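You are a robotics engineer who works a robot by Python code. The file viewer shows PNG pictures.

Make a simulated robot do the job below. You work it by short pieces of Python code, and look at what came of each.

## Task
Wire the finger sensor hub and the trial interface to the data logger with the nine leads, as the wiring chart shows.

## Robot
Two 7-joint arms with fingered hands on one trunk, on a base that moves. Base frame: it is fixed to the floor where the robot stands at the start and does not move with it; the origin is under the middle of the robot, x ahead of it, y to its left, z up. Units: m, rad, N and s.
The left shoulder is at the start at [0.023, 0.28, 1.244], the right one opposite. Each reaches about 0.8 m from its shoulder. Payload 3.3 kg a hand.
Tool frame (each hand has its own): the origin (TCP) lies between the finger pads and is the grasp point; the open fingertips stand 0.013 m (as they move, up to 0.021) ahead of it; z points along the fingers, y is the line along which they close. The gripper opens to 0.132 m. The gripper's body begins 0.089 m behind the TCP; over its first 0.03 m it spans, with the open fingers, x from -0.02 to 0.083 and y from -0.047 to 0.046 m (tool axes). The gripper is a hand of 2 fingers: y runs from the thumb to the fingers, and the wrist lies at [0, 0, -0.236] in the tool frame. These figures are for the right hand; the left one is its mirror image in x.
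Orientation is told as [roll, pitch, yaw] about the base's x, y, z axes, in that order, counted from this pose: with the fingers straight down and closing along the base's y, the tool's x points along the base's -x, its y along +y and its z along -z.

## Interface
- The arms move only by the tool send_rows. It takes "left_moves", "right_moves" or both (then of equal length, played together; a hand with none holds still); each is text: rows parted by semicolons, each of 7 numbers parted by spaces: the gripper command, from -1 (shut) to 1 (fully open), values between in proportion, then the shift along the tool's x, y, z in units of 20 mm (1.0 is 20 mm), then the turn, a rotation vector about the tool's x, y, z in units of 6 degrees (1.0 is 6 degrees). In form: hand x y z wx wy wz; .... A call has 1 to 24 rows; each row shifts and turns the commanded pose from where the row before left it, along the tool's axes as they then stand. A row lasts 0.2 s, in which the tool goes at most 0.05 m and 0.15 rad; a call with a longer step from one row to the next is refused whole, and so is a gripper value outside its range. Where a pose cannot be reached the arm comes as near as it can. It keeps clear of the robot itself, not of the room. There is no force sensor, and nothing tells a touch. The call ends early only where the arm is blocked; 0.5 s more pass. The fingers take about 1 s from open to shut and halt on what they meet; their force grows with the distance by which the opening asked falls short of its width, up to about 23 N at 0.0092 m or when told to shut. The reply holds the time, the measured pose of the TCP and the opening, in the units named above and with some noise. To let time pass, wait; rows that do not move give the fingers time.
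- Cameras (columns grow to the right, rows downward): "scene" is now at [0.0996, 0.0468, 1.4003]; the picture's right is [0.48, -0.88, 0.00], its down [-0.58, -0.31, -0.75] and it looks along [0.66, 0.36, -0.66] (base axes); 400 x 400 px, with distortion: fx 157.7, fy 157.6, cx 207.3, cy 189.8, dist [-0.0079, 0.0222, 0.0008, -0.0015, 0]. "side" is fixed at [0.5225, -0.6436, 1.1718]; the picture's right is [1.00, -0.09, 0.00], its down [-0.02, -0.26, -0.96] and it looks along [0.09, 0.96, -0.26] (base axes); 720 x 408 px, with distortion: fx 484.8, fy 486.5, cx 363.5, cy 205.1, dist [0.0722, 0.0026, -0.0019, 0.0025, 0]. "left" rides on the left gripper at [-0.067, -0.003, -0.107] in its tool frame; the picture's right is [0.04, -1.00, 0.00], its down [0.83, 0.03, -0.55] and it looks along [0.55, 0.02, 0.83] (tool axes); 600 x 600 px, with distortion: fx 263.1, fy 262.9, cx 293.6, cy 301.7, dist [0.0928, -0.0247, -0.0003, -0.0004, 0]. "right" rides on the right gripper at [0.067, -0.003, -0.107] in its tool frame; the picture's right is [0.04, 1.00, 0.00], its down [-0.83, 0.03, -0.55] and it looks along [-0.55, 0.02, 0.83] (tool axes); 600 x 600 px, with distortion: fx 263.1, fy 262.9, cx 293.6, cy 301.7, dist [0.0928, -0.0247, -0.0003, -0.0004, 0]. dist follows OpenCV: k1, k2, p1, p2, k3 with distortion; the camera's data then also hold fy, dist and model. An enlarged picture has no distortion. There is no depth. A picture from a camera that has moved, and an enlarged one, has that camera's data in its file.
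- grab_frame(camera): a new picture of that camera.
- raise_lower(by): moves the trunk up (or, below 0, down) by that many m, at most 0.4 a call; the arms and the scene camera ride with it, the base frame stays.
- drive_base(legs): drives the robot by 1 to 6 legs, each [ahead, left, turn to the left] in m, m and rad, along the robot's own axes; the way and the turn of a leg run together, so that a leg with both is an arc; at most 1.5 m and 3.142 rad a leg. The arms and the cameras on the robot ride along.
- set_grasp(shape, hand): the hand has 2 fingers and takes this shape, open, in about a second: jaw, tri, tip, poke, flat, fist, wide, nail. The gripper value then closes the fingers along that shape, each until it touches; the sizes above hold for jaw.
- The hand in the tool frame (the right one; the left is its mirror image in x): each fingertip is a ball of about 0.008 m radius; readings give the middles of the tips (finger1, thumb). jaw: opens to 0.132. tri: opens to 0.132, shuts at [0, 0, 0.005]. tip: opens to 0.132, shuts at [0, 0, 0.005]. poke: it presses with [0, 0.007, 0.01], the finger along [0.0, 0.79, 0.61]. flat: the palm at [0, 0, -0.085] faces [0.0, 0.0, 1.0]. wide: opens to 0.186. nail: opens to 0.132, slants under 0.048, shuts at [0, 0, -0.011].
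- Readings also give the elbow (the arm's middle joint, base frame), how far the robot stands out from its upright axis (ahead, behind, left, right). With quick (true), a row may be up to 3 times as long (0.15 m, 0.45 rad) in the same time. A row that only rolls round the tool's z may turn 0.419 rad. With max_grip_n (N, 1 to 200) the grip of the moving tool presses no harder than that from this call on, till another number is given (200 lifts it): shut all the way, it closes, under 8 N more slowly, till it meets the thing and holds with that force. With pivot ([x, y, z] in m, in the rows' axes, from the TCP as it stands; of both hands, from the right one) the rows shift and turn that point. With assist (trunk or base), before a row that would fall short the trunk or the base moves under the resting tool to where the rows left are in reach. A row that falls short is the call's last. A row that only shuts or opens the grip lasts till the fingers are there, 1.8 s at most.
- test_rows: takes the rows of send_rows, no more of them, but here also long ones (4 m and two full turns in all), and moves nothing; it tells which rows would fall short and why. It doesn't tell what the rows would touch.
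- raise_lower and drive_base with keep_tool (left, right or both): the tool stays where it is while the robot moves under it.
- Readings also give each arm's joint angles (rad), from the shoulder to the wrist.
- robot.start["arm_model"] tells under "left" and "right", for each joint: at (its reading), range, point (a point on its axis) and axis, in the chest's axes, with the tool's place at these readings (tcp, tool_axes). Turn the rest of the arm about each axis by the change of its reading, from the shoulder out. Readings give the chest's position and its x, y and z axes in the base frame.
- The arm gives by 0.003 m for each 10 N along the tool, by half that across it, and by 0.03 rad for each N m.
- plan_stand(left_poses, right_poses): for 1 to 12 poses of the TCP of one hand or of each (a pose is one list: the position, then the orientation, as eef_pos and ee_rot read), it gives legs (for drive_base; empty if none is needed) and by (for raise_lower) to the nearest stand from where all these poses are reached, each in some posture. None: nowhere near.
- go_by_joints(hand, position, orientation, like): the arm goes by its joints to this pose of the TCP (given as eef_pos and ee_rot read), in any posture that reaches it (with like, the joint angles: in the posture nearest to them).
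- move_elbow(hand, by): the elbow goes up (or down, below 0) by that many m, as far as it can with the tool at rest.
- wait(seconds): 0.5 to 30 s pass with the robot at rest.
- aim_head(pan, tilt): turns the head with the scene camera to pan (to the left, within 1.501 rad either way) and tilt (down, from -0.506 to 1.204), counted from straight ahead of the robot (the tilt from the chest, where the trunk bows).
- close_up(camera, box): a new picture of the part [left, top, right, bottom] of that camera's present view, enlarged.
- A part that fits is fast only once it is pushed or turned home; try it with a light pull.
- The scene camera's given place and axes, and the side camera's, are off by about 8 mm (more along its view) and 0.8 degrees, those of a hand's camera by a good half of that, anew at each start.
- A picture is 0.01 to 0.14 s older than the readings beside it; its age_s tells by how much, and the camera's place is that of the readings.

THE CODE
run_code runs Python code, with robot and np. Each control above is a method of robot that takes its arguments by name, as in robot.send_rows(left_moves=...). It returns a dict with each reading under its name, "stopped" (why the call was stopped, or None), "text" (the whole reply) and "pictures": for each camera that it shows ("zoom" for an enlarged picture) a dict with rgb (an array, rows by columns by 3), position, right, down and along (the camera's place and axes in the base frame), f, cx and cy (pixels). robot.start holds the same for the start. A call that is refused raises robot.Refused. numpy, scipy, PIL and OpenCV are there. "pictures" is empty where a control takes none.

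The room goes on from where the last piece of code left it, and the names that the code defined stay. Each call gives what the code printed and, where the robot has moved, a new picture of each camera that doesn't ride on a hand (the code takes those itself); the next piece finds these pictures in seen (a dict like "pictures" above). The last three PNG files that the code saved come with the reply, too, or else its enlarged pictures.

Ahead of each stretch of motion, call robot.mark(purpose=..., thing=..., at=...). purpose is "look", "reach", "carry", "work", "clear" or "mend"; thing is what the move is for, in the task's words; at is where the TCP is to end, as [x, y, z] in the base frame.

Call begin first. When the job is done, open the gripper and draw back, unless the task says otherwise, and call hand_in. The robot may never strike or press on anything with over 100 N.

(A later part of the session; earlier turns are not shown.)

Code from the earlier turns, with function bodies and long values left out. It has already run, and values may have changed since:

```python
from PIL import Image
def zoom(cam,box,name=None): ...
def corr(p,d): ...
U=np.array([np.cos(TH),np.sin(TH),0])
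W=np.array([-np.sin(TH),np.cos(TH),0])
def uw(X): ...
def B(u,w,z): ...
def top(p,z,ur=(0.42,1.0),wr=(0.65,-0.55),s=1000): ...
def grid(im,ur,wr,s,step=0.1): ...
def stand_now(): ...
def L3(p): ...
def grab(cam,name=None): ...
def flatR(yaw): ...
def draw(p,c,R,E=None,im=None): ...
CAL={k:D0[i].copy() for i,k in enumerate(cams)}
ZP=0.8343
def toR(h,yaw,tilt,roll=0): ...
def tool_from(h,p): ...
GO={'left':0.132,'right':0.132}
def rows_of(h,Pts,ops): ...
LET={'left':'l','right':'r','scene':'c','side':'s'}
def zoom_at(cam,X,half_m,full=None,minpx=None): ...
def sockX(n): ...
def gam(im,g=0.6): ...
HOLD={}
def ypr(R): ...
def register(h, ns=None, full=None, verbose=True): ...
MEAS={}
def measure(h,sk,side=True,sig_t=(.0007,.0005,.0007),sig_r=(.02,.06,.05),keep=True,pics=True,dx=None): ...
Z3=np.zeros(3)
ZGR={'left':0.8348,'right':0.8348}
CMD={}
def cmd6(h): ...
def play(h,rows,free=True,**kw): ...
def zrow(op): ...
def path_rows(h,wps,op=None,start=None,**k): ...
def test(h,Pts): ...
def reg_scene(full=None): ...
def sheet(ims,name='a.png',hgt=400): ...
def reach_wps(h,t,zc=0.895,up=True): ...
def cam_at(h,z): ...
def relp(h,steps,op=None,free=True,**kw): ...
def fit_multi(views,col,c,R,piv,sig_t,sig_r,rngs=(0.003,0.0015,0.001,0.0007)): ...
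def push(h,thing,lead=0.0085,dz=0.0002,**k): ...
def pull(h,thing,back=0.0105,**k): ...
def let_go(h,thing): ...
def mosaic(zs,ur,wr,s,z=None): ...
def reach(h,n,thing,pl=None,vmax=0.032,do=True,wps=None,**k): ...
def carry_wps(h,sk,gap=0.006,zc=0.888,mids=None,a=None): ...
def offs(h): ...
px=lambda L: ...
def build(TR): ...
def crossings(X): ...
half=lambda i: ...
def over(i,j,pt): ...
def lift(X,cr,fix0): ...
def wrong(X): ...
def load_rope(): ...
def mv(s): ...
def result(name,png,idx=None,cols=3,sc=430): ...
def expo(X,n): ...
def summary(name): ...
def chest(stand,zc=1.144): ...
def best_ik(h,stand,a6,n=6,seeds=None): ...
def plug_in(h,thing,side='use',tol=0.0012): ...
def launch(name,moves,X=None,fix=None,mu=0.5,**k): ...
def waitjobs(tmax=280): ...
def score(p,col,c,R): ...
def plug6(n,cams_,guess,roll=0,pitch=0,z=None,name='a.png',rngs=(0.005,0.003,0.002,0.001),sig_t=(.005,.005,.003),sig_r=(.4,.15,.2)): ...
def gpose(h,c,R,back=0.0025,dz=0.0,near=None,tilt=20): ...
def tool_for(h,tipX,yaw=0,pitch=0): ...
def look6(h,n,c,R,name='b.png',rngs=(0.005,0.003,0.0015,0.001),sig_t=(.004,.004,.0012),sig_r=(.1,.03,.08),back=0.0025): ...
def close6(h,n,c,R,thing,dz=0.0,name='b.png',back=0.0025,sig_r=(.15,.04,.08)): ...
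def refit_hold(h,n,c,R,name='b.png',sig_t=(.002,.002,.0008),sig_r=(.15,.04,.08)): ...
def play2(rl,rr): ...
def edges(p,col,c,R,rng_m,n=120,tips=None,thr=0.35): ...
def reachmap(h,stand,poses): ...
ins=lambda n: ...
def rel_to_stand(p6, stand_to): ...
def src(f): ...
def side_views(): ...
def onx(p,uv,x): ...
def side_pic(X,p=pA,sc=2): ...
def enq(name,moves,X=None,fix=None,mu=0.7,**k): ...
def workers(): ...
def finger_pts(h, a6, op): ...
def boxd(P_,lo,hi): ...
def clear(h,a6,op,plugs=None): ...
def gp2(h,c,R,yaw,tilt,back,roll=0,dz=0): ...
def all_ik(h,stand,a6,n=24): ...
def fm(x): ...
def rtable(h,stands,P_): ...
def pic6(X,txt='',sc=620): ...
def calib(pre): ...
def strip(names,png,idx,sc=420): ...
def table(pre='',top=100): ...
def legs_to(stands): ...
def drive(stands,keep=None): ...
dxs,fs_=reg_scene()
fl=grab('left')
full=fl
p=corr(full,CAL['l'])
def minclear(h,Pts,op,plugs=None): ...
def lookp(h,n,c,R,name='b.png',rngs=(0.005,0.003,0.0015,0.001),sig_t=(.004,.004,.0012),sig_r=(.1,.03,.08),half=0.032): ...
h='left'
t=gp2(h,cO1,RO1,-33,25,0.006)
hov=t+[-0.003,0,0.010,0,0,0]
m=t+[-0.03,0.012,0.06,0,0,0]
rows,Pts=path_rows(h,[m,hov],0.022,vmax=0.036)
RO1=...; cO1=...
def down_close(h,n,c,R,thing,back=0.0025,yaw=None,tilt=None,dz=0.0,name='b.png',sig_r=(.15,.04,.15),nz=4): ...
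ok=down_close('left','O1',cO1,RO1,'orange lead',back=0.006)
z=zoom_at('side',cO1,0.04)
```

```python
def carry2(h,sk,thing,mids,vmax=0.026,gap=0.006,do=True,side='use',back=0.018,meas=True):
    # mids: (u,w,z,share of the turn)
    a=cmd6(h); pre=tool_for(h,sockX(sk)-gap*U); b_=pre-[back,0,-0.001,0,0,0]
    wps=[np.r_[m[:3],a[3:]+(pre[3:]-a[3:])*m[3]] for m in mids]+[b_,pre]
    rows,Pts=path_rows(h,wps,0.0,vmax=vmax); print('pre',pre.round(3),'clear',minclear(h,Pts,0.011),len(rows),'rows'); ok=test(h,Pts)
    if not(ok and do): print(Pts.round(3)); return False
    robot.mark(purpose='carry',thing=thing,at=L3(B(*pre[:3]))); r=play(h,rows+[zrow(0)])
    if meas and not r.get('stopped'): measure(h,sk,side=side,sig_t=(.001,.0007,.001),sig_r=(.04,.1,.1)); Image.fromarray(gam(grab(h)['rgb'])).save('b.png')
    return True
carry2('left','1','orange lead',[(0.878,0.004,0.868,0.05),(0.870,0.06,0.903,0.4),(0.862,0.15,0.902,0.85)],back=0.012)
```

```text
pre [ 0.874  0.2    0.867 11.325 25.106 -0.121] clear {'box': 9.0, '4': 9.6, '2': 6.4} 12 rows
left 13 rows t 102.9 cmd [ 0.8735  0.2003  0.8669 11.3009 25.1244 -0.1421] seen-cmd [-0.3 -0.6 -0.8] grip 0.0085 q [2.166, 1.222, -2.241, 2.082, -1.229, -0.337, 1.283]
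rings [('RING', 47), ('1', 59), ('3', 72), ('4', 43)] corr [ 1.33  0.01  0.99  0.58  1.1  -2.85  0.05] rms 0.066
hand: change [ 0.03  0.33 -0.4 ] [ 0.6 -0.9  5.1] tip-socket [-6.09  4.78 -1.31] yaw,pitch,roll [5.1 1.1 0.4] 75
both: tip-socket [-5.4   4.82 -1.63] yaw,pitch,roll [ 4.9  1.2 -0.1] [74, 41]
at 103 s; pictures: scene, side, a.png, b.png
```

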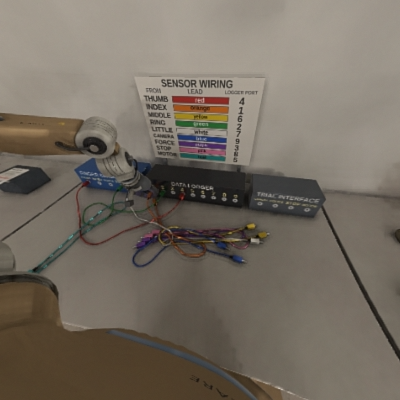

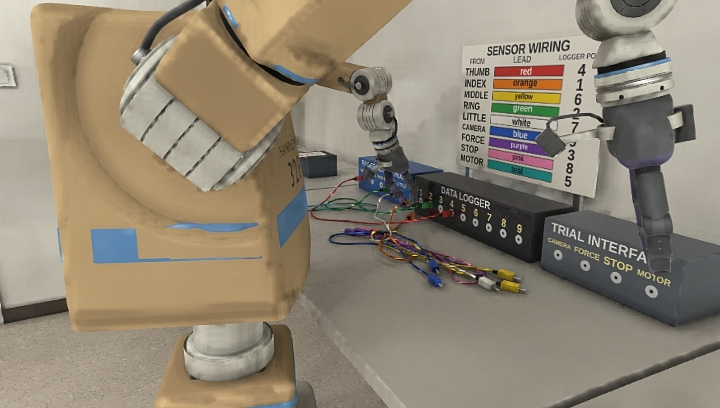

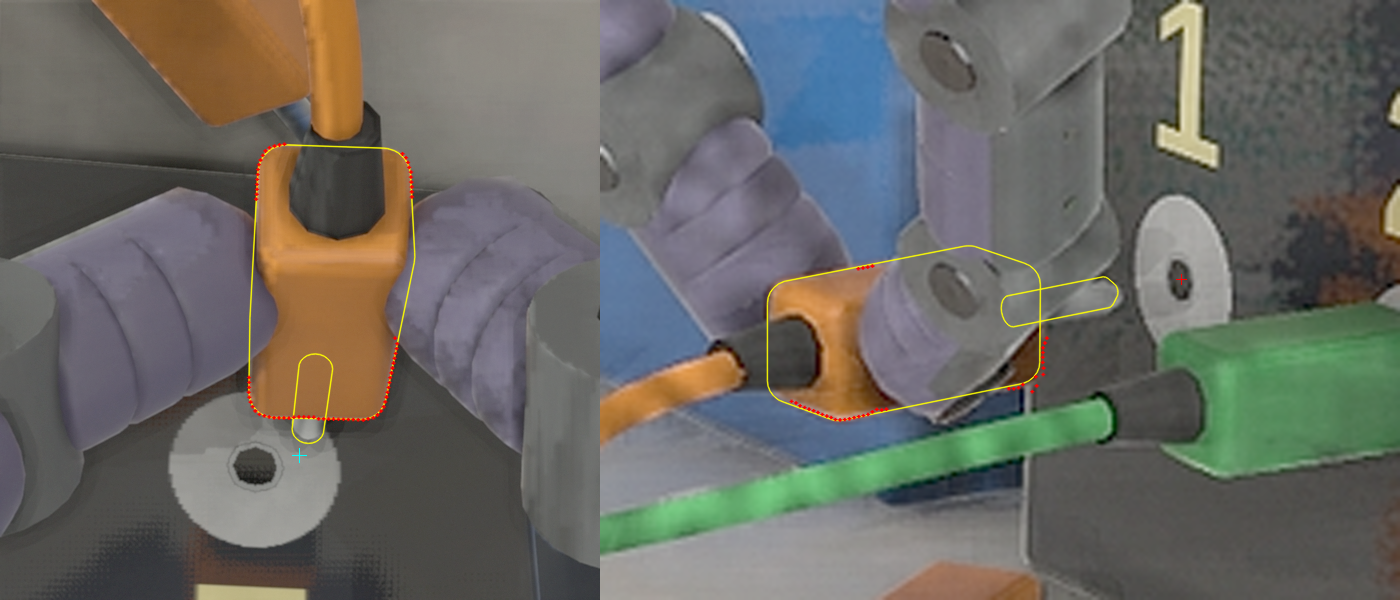

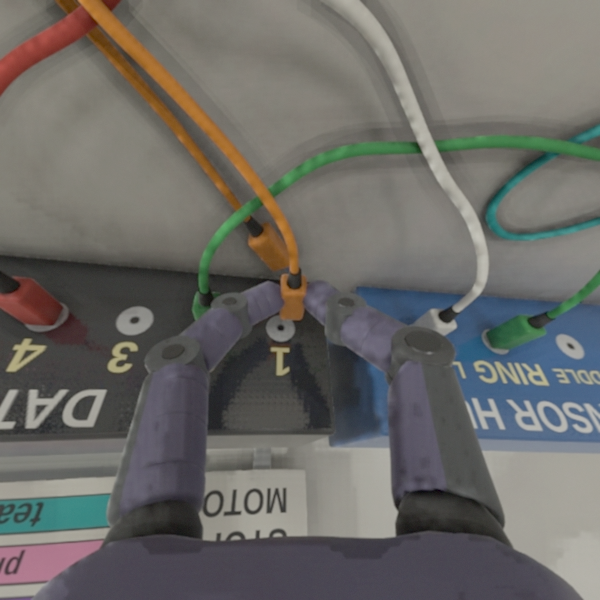

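```python
ok=plug_in('left','orange lead'); print(ok)
```

```text
align [ 3.51 -1.82  2.83] [ 0.   1.2 -4.9]
left 2 rows t 103.5 cmd [ 0.8771  0.1984  0.8698  6.3472 24.037   0.0335] seen-cmd [ 0.4 -0.5  0.3] grip 0.0085 q [2.176, 1.239, -2.229, 2.051, -1.216, -0.29, 1.154]
rings [('RING', 45), ('1', 48), ('3', 72), ('4', 44)] corr [ 0.2  -1.14 -0.15  0.75  2.78 -1.    0.05] rms 0.069
hand: change [-0.27 -0.01 -0.01] [ 0.  -0.7  0.5] tip-socket [-2.39 -0.12  1.95] yaw,pitch,roll [0.7 0.7 0.1] 74
both: tip-socket [-1.54 -0.06  1.1 ] yaw,pitch,roll [ 0.7 -0.5  0.1] [74, 46]
left 7 rows t 105.2 cmd [ 0.9007  0.1984  0.8694  6.3472 24.037   0.0335] seen-cmd [-4.2 -0.5 -0.8] grip 0.0097 q [2.091, 1.199, -2.159, 1.934, -1.196, -0.257, 1.084]
rings [('RING', 45), ('LITTLE', 46), ('3', 72), ('4', 44)] corr [ 1.87 -0.75 -1.01  0.34  2.13 -1.88  0.05] rms 0.06
hand: change [-3.31  0.75  0.75] [-1.1 -0.4 -0.3] tip-socket [13.11 -0.05  0.45] yaw,pitch,roll [ 0.2 -1.  -1.1] 70
both: tip-socket [12.66 -0.07  0.47] yaw,pitch,roll [ 0.3 -1.6 -1.1] [69, 35]
left 3 rows t 106.0 cmd [ 0.8902  0.1984  0.8694  6.3472 24.037   0.0335] seen-cmd [ 3.4  0.3 -0.1] grip 0.0096 q [2.098, 1.222, -2.154, 1.981, -1.206, -0.286, 1.11]
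rings [('RING', 45), ('LITTLE', 44), ('3', 72), ('4', 45)] corr [ 1.36 -1.41  0.22  1.01  0.23 -1.85  0.05] rms 0.063
hand: change [ 1.24 -0.03 -0.03] [ 0.6 -0.2  0.6] tip-socket [12.16 -0.05  0.79] yaw,pitch,roll [ 1.  -0.6 -0.7] 71
both: tip-socket [12.5   0.01  0.7 ] yaw,pitch,roll [ 1.1 -0.3 -0.4] [71, 28]
left 2 rows t 107.4 cmd [ 0.8901  0.1984  0.8693  6.3967 24.0005  0.0392] seen-cmd [-0.3 -0.1 -0.3] grip 0.0278 q [2.098, 1.222, -2.155, 1.981, -1.211, -0.281, 1.11]
seated 1 centre-socket [-15.65  -0.32   0.15] ypr [ 0.6  1.4 -0.5] 137
True
at 107 s; pictures: scene, side, c.png, a.png, b.png
```

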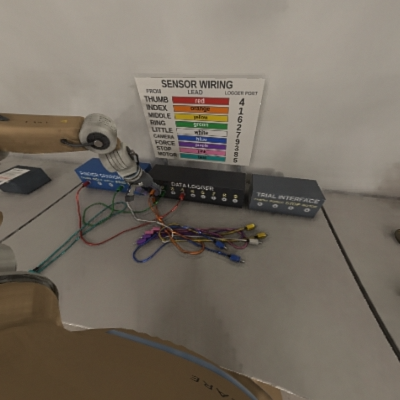

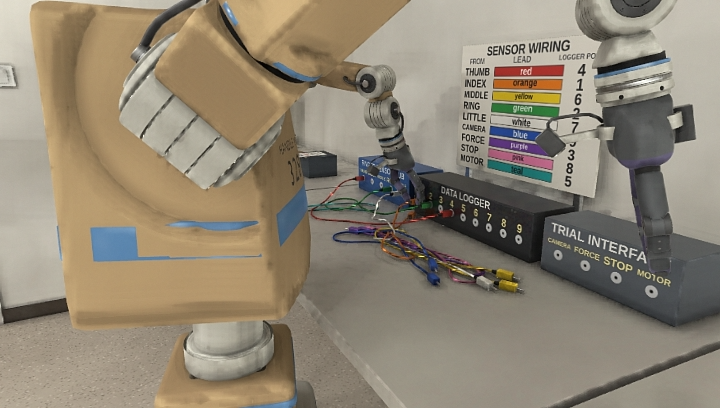

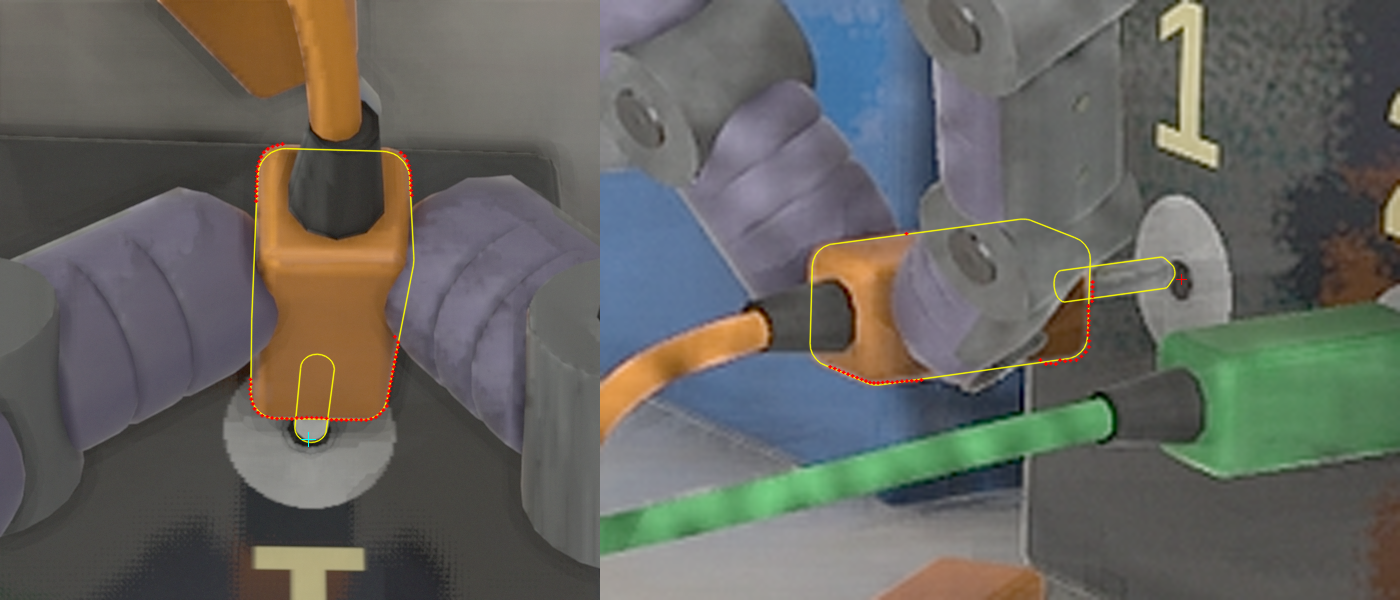

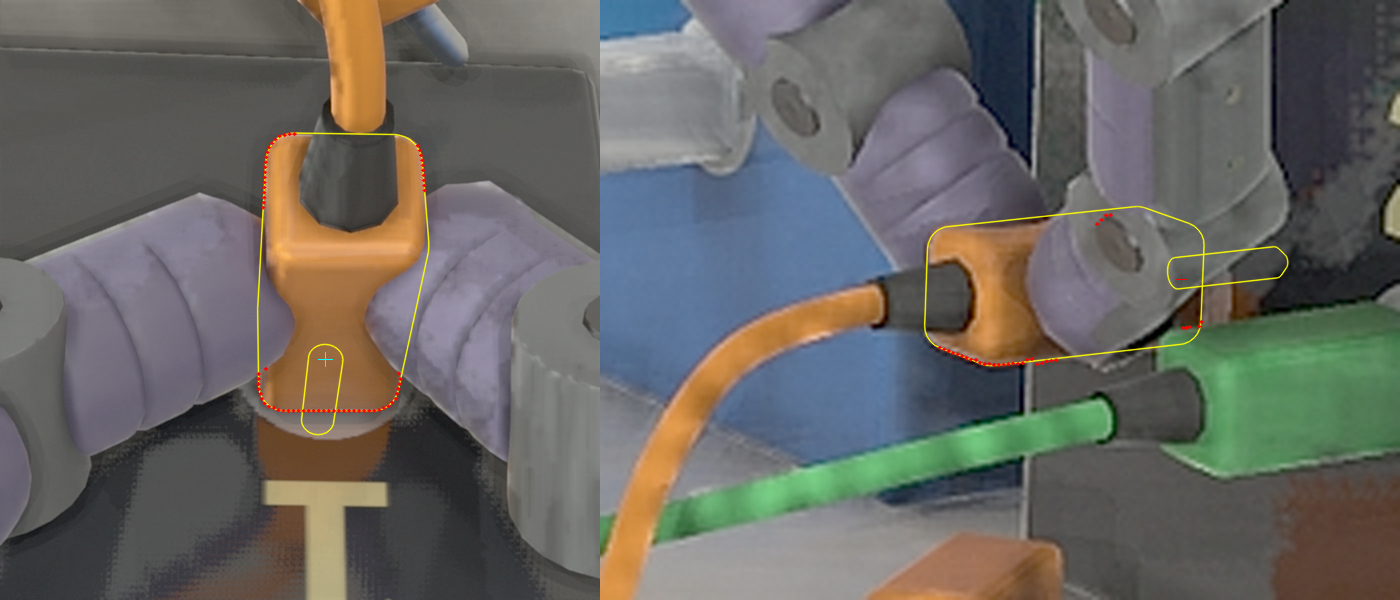

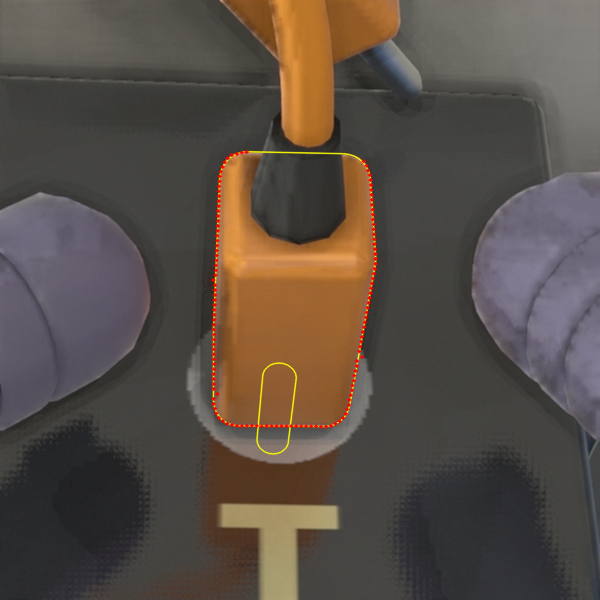

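```python
def seat2(sk,col,cams_,name='a.png'):
    c=sockX(sk)-0.0145*U; R=flatR(0); vw=[]
    for cam,dx in cams_:
        z=zoom_at(cam,c,0.026)
        if z is None: continue
        p=corr(z,CAL[LET[cam]]); vw.append((p if dx is None else corr(p,dx),None,0))
    c,R,Es,x=fit_multi(vw,col,c,R,c,[.003,.0006,.0006],[.1,.03,.03])
    print('seated',sk,[k for k,_ in cams_],(uw(c-sockX(sk))*1000).round(2),'ypr',ypr(R).round(1),[len(E) for E in Es])
    ims=[draw(v[0],c,R,E,gam(v[0]['rgb'],0.7)) for v,E in zip(vw,Es)]
    if name: sheet(ims,name)
    return uw(c-sockX(sk)),ims
for i in range(2):
    dxl=register('left'); seat2('1','O',[('left',dxl)],None)
seat2('1','O',[('side',None)],None); seat2('2','G',[('side',None)],None); seat2('4','R',[('side',None)],None); seat2('LITTLE','W',[('side',None)],None)
seat2('2','G',[('left',dxl)],None); seat2('4','R',[('left',dxl)],None)
_=seat2('1','O',[('left',dxl),('side',None)])
z=zoom_at('side',sockX('1')-0.01*U,0.02); Image.fromarray(gam(z['rgb'],0.6)).resize((1440,822),Image.LANCZOS).save('b.png')
```

```text
rings [('RING', 45), ('LITTLE', 46), ('1', 46), ('3', 72), ('4', 44)] corr [ 1.22 -0.29  0.11  0.49 -0.59 -3.17  0.05] rms 0.066
seated 1 ['left'] [-15.62  -0.31   0.14] ypr [ 0.6  1.4 -0.6] [136]
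rings [('RING', 45), ('LITTLE', 46), ('1', 46), ('3', 72), ('4', 44)] corr [ 1.22 -0.3   0.11  0.47 -0.57 -3.16  0.05] rms 0.066
seated 1 ['left'] [-15.6   -0.31   0.13] ypr [ 0.6  1.4 -0.6] [136]
seated 1 ['side'] [-15.22  -0.09  -0.3 ] ypr [0.3 0.2 2. ] [61]
seated 2 ['side'] [-14.24  -0.18   0.01] ypr [-1.5  0.5  3.6] [138]
seated 4 ['side'] [-14.28  -0.16   0.05] ypr [-1.4  0.6  2. ] [138]
seated LITTLE ['side'] [-13.82  -0.05   0.12] ypr [-1.3  0.4 -3.4] [127]
seated 2 ['left'] [-15.02   0.22   0.47] ypr [-0.4 -0.8  2.1] [52]
seated 4 ['left'] [-15.24   1.35   0.83] ypr [-0.8 -0.  -0.8] [134]
seated 1 ['left', 'side'] [-15.32  -0.29  -0.05] ypr [ 0.6  1.5 -0.6] [137, 62]
at 107 s; pictures: a.png, b.png
```

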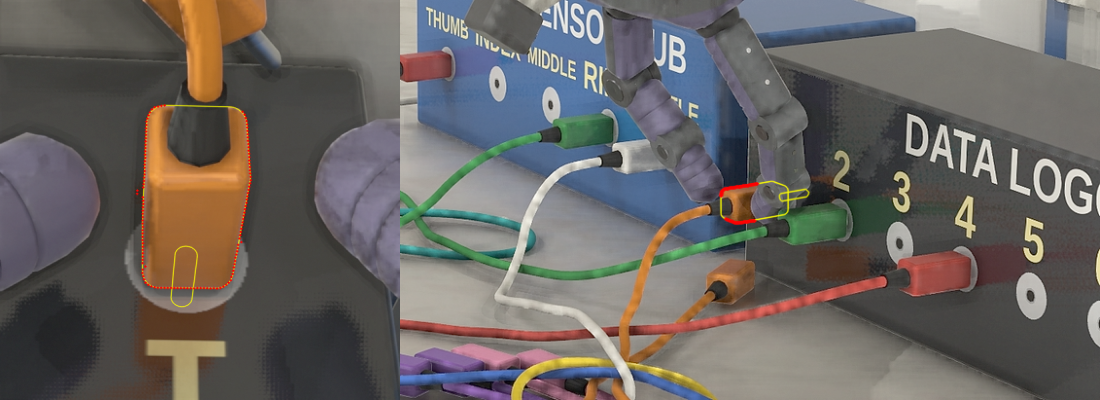

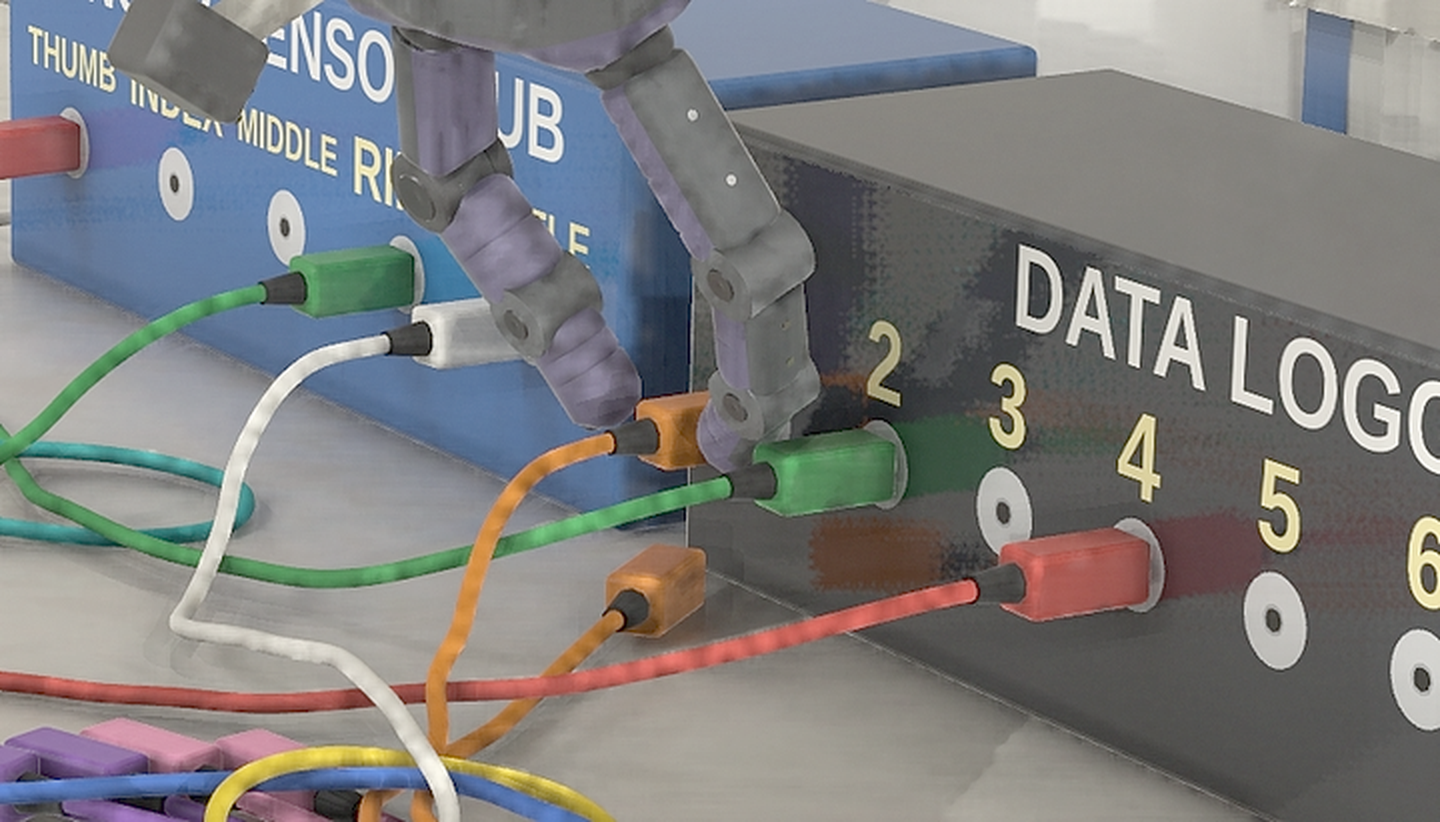

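```python
def repush(h,thing,lead=0.0095,closed=False):
    sk=MEAS[h]['sk']; robot.mark(purpose='work',thing=thing,at=L3(CMD[h][0]+0.001*U))
    if not closed: play(h,[zrow(0)]*4,free=False)
    relp(h,[(U*lead*0.55,),(U*lead*0.45,),(Z3,)],free=False)
    return measure(h,sk,sig_t=(.003,.001,.001),sig_r=(.03,.1,.08),side='use')
m=repush('left','orange lead',0.010)
```

```text
left 4 rows t 109.1 cmd [ 0.8901  0.1984  0.8693  6.3967 24.0005  0.0392] seen-cmd [ 0.2 -0.2 -0.5] grip 0.0086 q [2.098, 1.222, -2.155, 1.981, -1.21, -0.281, 1.108]
left 3 rows t 109.9 cmd [ 0.9001  0.1984  0.8693  6.3967 24.0005  0.0392] seen-cmd [-7.3  0.2 -0. ] grip 0.0088 q [2.089, 1.204, -2.152, 1.944, -1.206, -0.26, 1.089]
rings [('RING', 45), ('LITTLE', 44), ('3', 72), ('4', 44)] corr [ 0.85 -0.6   0.04  1.04  1.31 -1.83  0.04] rms 0.063
hand: change [ 1.05 -1.38 -0.06] [0.9 0.  0.6] tip-socket [12.51 -0.01  0.69] yaw,pitch,roll [ 1.5 -1.1  0.7] 73
both: tip-socket [12.78  0.02  0.63] yaw,pitch,roll [ 1.5 -0.8  1. ] [73, 28]
at 110 s; pictures: scene, side, a.png
```

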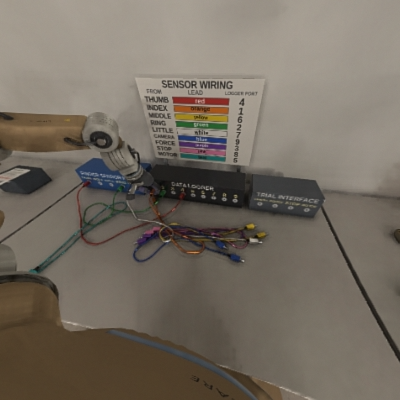

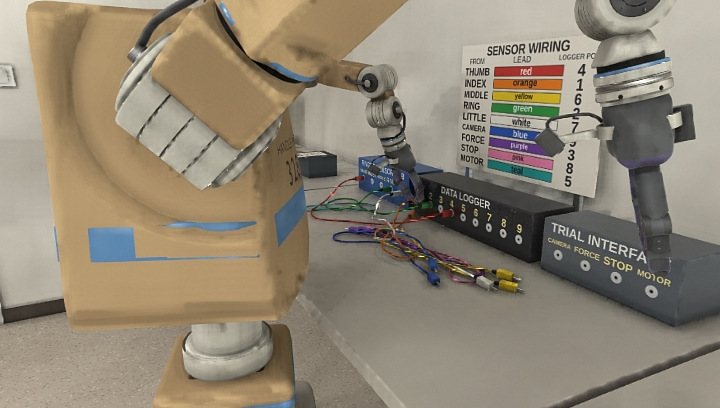

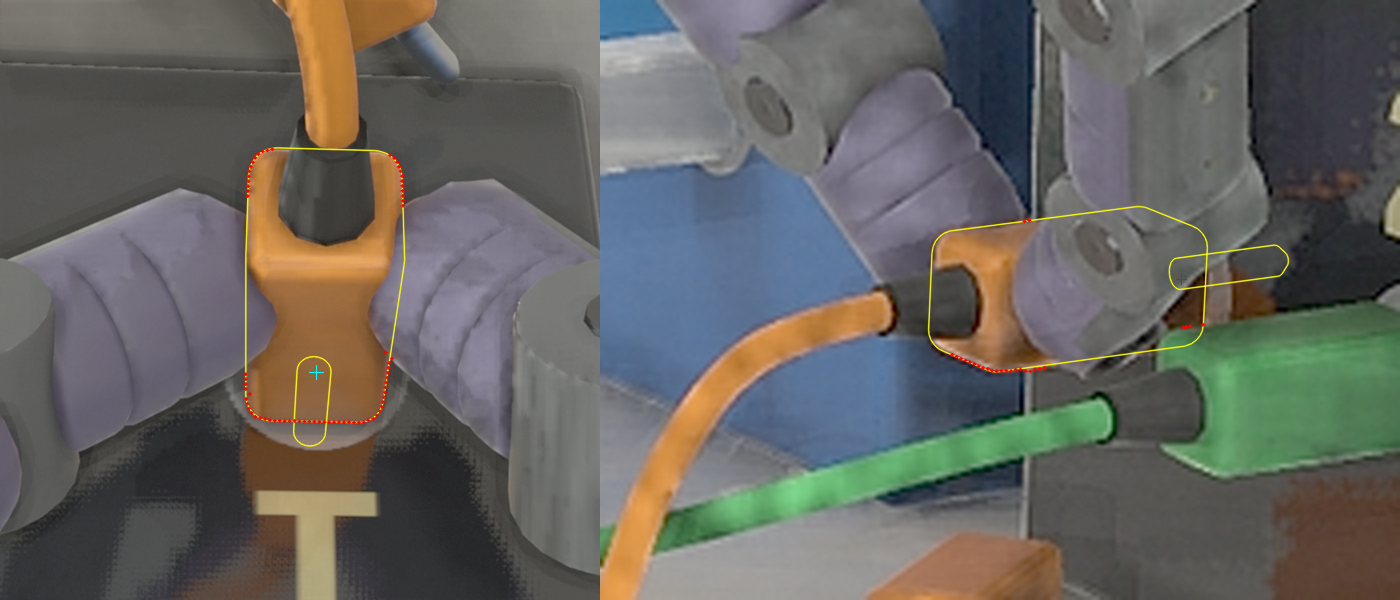

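```python
dep=pull('left','orange lead',back=0.012,pics=False,side='use'); print(dep)
if dep>0.0118:
    let_go('left','orange lead'); _=seat2('1','O',[('side',None)],None)
def survey(name='a.png',ur=(0.55,0.93),wr=(0.36,-0.36),s=2000,cam='scene'):
    global dxs
    if cam=='scene':
        dxs,fs_=reg_scene(); zs=[]
        for u in np.linspace(ur[0]+0.08,ur[1]-0.08,2):
            for w in np.arange(wr[1]+0.08,wr[0],0.17):
                z=zoom_at('scene',B(u,w,ZP),0.14,fs_)
                if z is not None: zs.append(corr(corr(z,CAL['c']),dxs))
        im=mosaic(zs,ur,wr,s)
    Image.fromarray(gam(im,0.8)).save(name)
print(LET); survey()
z=zoom('side',[310,195,550,320]); Image.fromarray(gam(z['rgb'],0.8)).resize((1440,822),Image.LANCZOS).save('c.png')
```

```text
left 3 rows t 110.5 cmd [ 0.8881  0.1984  0.8693  6.3967 24.0005  0.0392] seen-cmd [ 3.2  0.3 -0.5] grip 0.0089 q [2.093, 1.225, -2.147, 1.984, -1.215, -0.284, 1.112]
rings [('RING', 45), ('LITTLE', 45), ('1', 32), ('3', 72), ('4', 43)] corr [ 1.   -0.01 -0.94  0.25  0.42 -1.67  0.05] rms 0.063
hand: change [1.04 0.09 0.07] [ 0.2 -0.   0.5] tip-socket [12.5   0.13  0.78] yaw,pitch,roll [ 2.1 -0.2  1. ] 73
both: tip-socket [12.82  0.17  0.69] yaw,pitch,roll [2.1 0.  1.1] [73, 27]
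0.012824675213155359
left 2 rows t 111.7 cmd [ 0.8883  0.1985  0.8692  6.4432 23.9614  0.0342] seen-cmd [ 0.7  0.3 -0.2] grip 0.0285 q [2.094, 1.227, -2.147, 1.99, -1.218, -0.284, 1.115]
seated 1 centre-socket [-14.95  -0.81   0.4 ] ypr [ 1.5  1.  -0.2] 134
seated 1 ['side'] [-14.07  -0.09  -0.17] ypr [0.7 0.2 2.7] [51]
{'left': 'l', 'right': 'r', 'scene': 'c', 'side': 's'}
scene reg 13 [-0.4  0.4 -0.3 -0.9 -1.3  0.6]
at 112 s; pictures: scene, side, b.png, a.png, c.png
```

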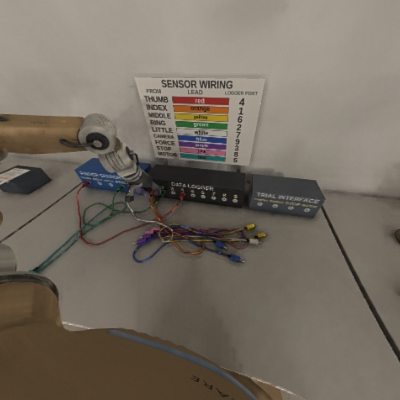

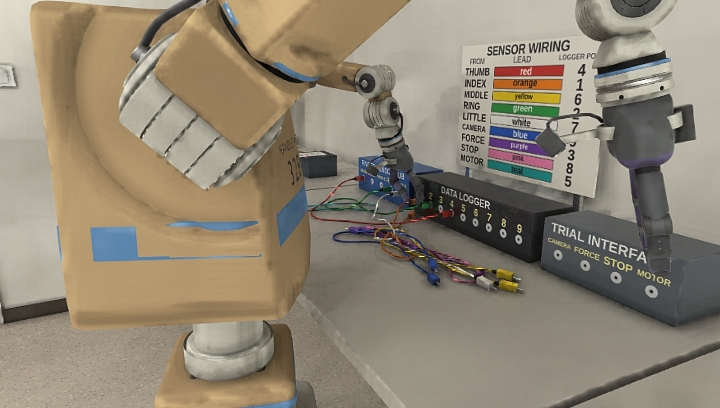

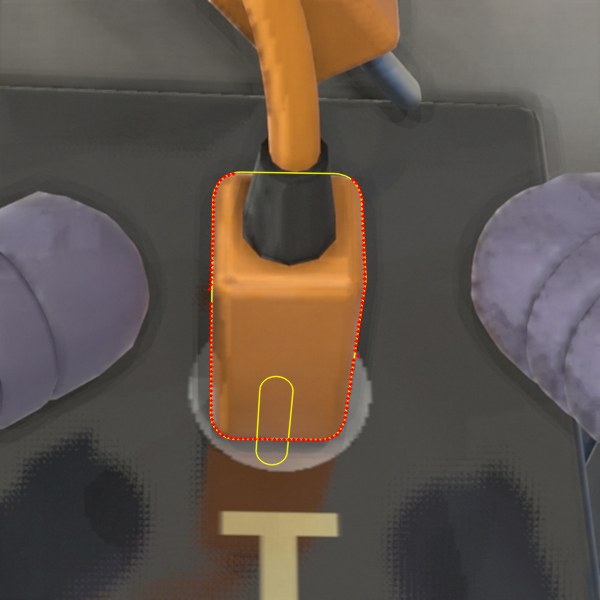

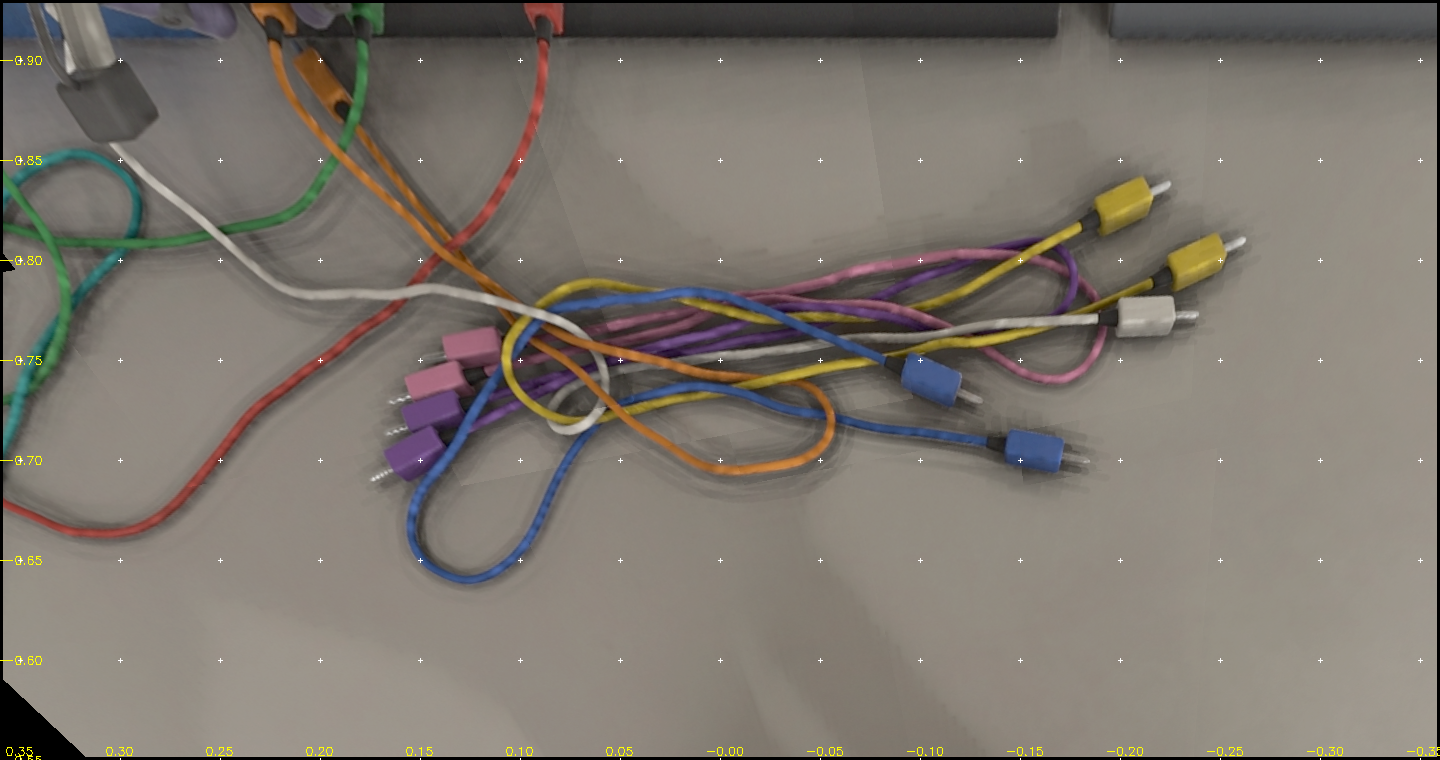

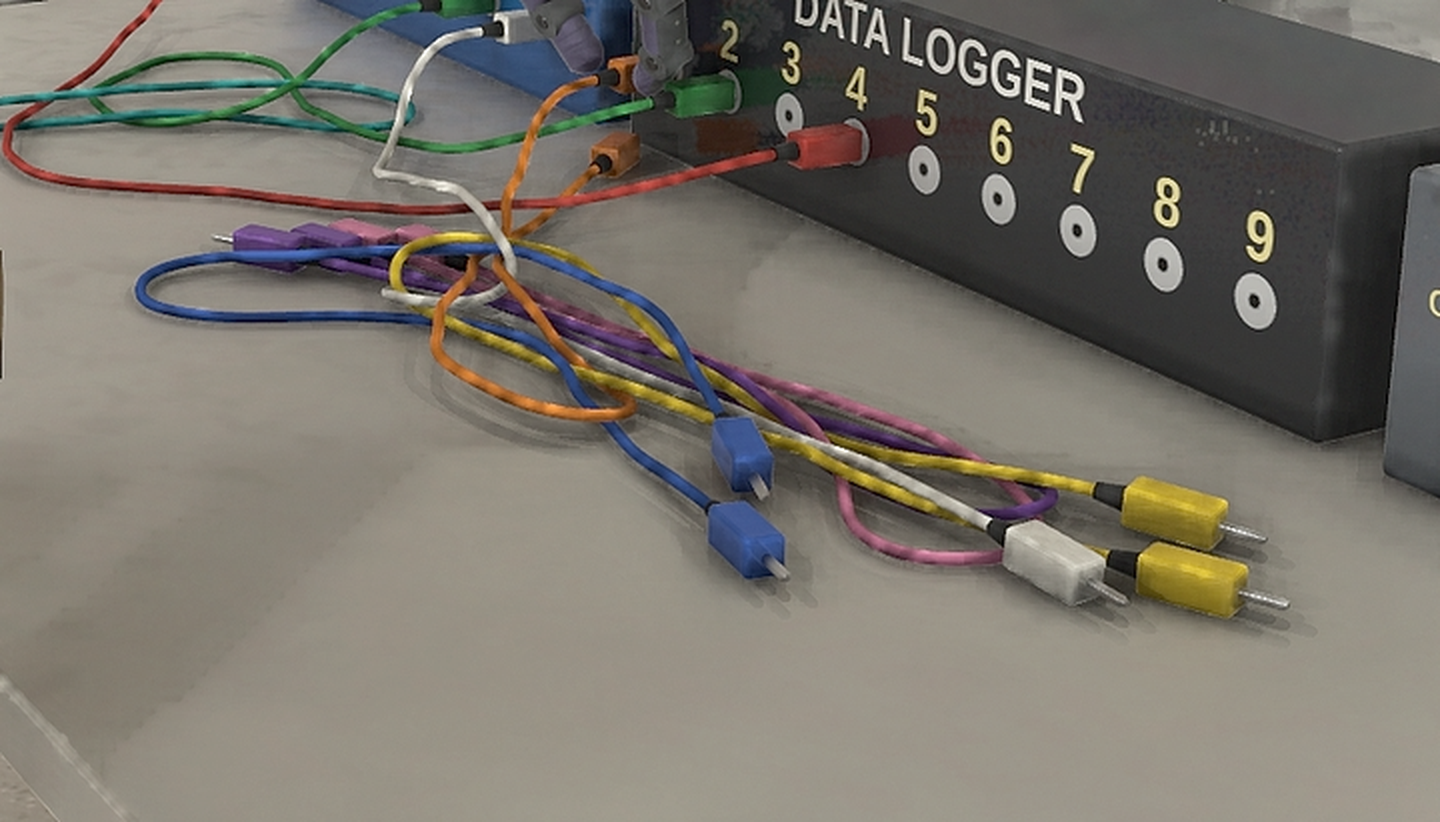

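```python
def topzoom(c,half=0.05,s=6000,cam='scene',z=None,dx=None):
    zz=zoom_at(cam,B(c[0],c[1],ZP),half*1.15); p=corr(zz,CAL[LET[cam]]); dx=dxs if (cam=='scene' and dx is None) else dx; p=p if dx is None else corr(p,dx)
    ur=(c[0]-half,c[0]+half); wr=(c[1]+half,c[1]-half); return grid(gam(top(p,ZP if z is None else z,ur,wr,s),0.6),ur,wr,s,0.01)
PLc={}
for n,g_,z_ in (('W1',(0.772,-0.212,-90),ZP),('Y2',(0.799,-0.238,-63),ZP),('Y1',(0.826,-0.201,-63),ZP),('B1',(0.737,-0.106,-110),ZP+0.001),('B2',(0.704,-0.157,-98),ZP)):
    PLc[n]=plug6(n,[('side',None),('scene',dxs)],g_,z=z_,name=None)
Image.fromarray(np.hstack([topzoom((0.785,-0.215)),topzoom((0.74,-0.11))])).save('a.png')
```

```text
W1 [ 0.77   -0.2115  0.8323] dz 0.7 ypr [-84.1  -5.5  -0.7] [149, 140]
Y2 [ 0.7976 -0.2369  0.8312] dz -0.4 ypr [-64.7  -0.2   1.2] [131, 138]
Y1 [ 0.825  -0.2004  0.832 ] dz 0.5 ypr [-62.5  -3.3   0. ] [124, 138]
B1 [ 0.7381 -0.1055  0.8328] dz 1.2 ypr [-109.9   -6.6   -1.8] [145, 150]
B2 [ 0.7038 -0.1568  0.8313] dz -0.3 ypr [-100.3   -1.    -1.9] [144, 160]
at 112 s; pictures: a.png
```

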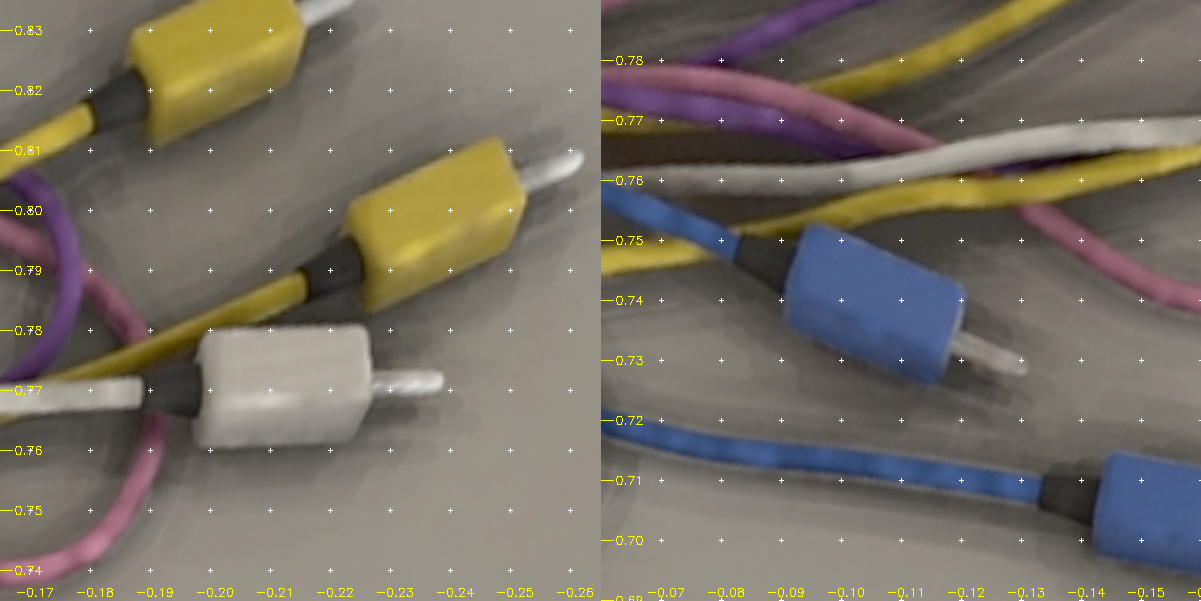

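```python
def gp3(h,c,R,back=0.0025,side=0.0,tilt=20,yaw=None,dz=0.0,near=None):
    y,pt,rl=ypr(R); y+=360*round(((cmd6(h)[3] if near is None else near)-y)/360); y=y if yaw is None else yaw
    c2=c+side*flatR(np.radians(y))[:,1]
    return gp2(h,c2,R,y,tilt+np.clip(pt,-10,10),back,dz=dz+max(0,(c-back*R[:,0])[2]-ZP-0.0012))
def hover(h,n,c,R,thing,op=0.022,up=0.014,zc=0.915,mids=None,lift=True,vmax=0.036,do=True,look=True,**k):
    a=cmd6(h); t=gp3(h,c,R,**k); hov=t+[0,0,up,0,0,0]; w=[a+[-0.010,0,0.028,0,0,0]] if lift else []
    if mids is None:
        m1=a+(t-a)*0.35; m1[2]=zc; m2=a+(t-a)*0.88; m2[2]=min(zc-0.012,hov[2]+0.04); m2[:2]=(a+(t-a)*0.93)[:2]; w+=[m1,m2]
    else: w+=[np.r_[m[:3],a[3:]+(t[3:]-a[3:])*m[3]] for m in mids]
    rows,Pts=path_rows(h,w+[hov],op,vmax=vmax); print('grasp',t.round(3),'clear',minclear(h,Pts[1:],max(op,0.024)),len(rows),'rows'); ok=test(h,Pts)
    if not(ok and do): print(Pts.round(3)); return None
    robot.mark(purpose='reach',thing=thing,at=L3(B(*t[:3]))); play(h,rows+[zrow(op)])
    return lookp(h,n,c,R) if look else (c,R)
def down_close(h,n,c,R,thing,name='b.png',sig_r=(.15,.04,.15),nz=4,**k):
    a=cmd6(h); t=gp3(h,c,R,**k)
    if abs(t[4]-a[4])<4 and abs(t[3]-a[3])<2: t=gp2(h,c+k.get('side',0)*flatR(np.radians(a[3]))[:,1],R,a[3],a[4],k.get('back',0.0025),dz=t[2]-ZGR[h])
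    t[5]=a[5]; robot.mark(purpose='reach',thing=thing,at=L3(B(*t[:3]))); print('step',((t-a)[:3]*1000).round(1),(t-a)[3:].round(1))
    n_=max(int(np.ceil(np.abs(t-a)[3:].max()/7)),2 if np.linalg.norm((t-a)[:2])>0.002 else 1)
    Pts=np.array([a]+[a+(t-a)*np.array([1,1,(i/n_)**2,1,1,1])*np.array([min(1,i/max(n_-1,1))]*2+[1]+[i/n_]*3) for i in range(1,n_+1)])
    play(h,rows_of(h,Pts,[GO[h]]*n_)+[zrow(0)]*nz); return refit_hold(h,n,c,R,name,sig_r=sig_r)
r=hover('left','B1',*PLc['B1'],'blue lead',op=0.018,up=0.016,side=-0.0015,back=0.001)
if r: PLc['B1']=r
```

```text
grasp [   0.739   -0.103    0.835 -109.859   13.381    0.   ] clear {'box': 24.3, '2': 14.3, '1': 15.0} 18 rows
left 19 rows t 116.6 cmd [   0.7386   -0.1032    0.8509 -109.8751   13.3398   -0.0178] seen-cmd [-0.5  0.4 -0. ] grip 0.0184 q [1.946, 0.482, -2.023, 1.991, -0.955, 0.178, -0.113]
plug [ 0.7405 -0.1062  0.8334] moved [ 2.3 -0.6  0.6] dz 1.8 ypr [-110.1   -5.7    0.1] 137
at 117 s; pictures: scene, side, b.png
```

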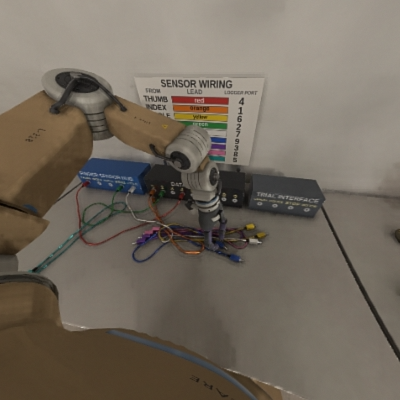

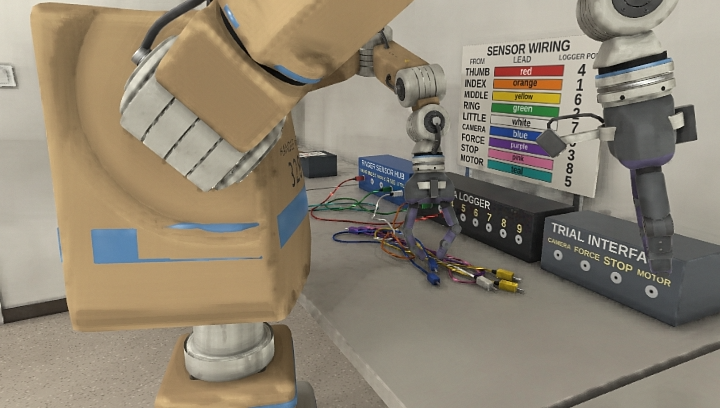

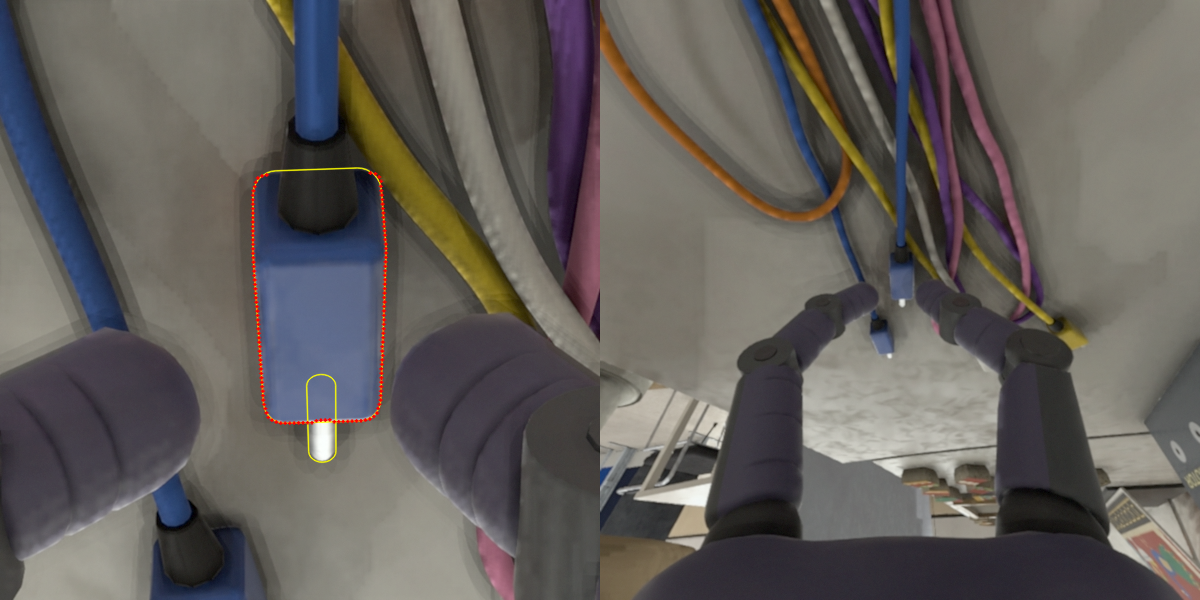

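```python
ok=down_close('left','B1',*PLc['B1'],'blue lead',side=-0.0015,back=0.001); print(ok)
z=zoom_at('side',PLc['B1'][0],0.04); Image.fromarray(gam(z['rgb'],0.7)).save('a.png')
```

```text
step [  2.5  -0.8 -15.4] [0. 0. 0.]
left 6 rows t 118.6 cmd [   0.7406   -0.1041    0.8357 -109.9223   13.3158    0.1099] seen-cmd [-1.3 -0.2  0.6] grip 0.0099 q [1.906, 0.475, -2.037, 1.97, -0.937, 0.141, -0.138]
held B1 ypr [-109.4   -3.6    0.1] dz 1.33 pad in plug frame [-0.6 -2.1  1.4] 86
True
at 119 s; pictures: scene, side, b.png, a.png
```

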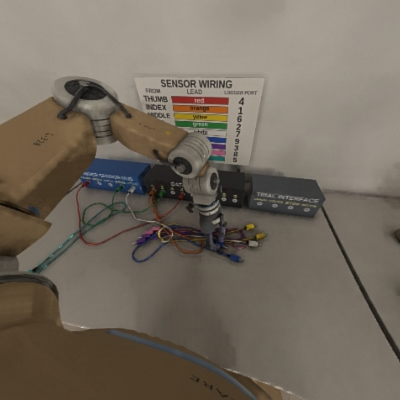

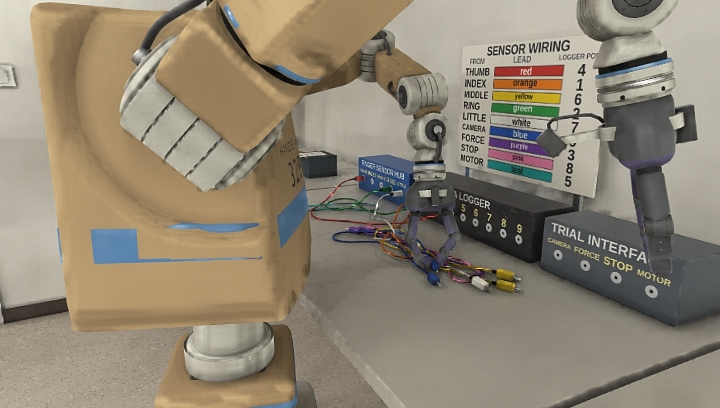

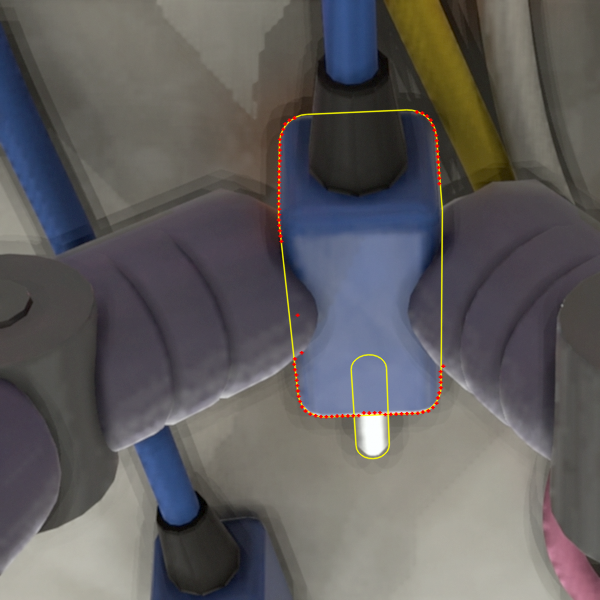

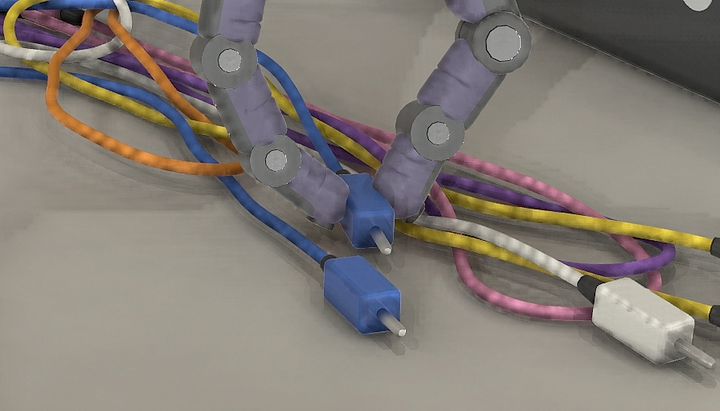

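```python
carry2('left','9','blue lead',[(0.745,-0.106,0.866,0.08),(0.785,-0.118,0.882,0.5),(0.835,-0.133,0.875,0.92)],back=0.016)
```

```text
pre [ 0.878 -0.139  0.867 -0.459 16.937  0.048] clear {'box': 26.2} 17 rows
left 18 rows t 122.7 cmd [ 0.8779 -0.1386  0.8666 -0.4032 16.9031 -0.0103] seen-cmd [-1.4  1.4 -1.1] grip 0.0098 q [1.918, 0.124, -2.03, 1.438, -1.197, 0.059, 1.599]
rings [('6', 72), ('7', 39), ('9', 67), ('CAMERA', 72), ('FORCE', 72)] corr [ 1.58 -0.63 -0.26 -0.18  3.01  0.29  0.05] rms 0.048
hand: change [ 0.48 -0.06 -0.52] [ 0.4 -1.3 -0.8] tip-socket [-7.38  3.27 -1.19] yaw,pitch,roll [-0.7  1.2  0.3] 77
both: tip-socket [-7.    3.29 -1.18] yaw,pitch,roll [-0.6  2.1  0.5] [79, 32]
at 123 s; pictures: scene, side, a.png, b.png
```

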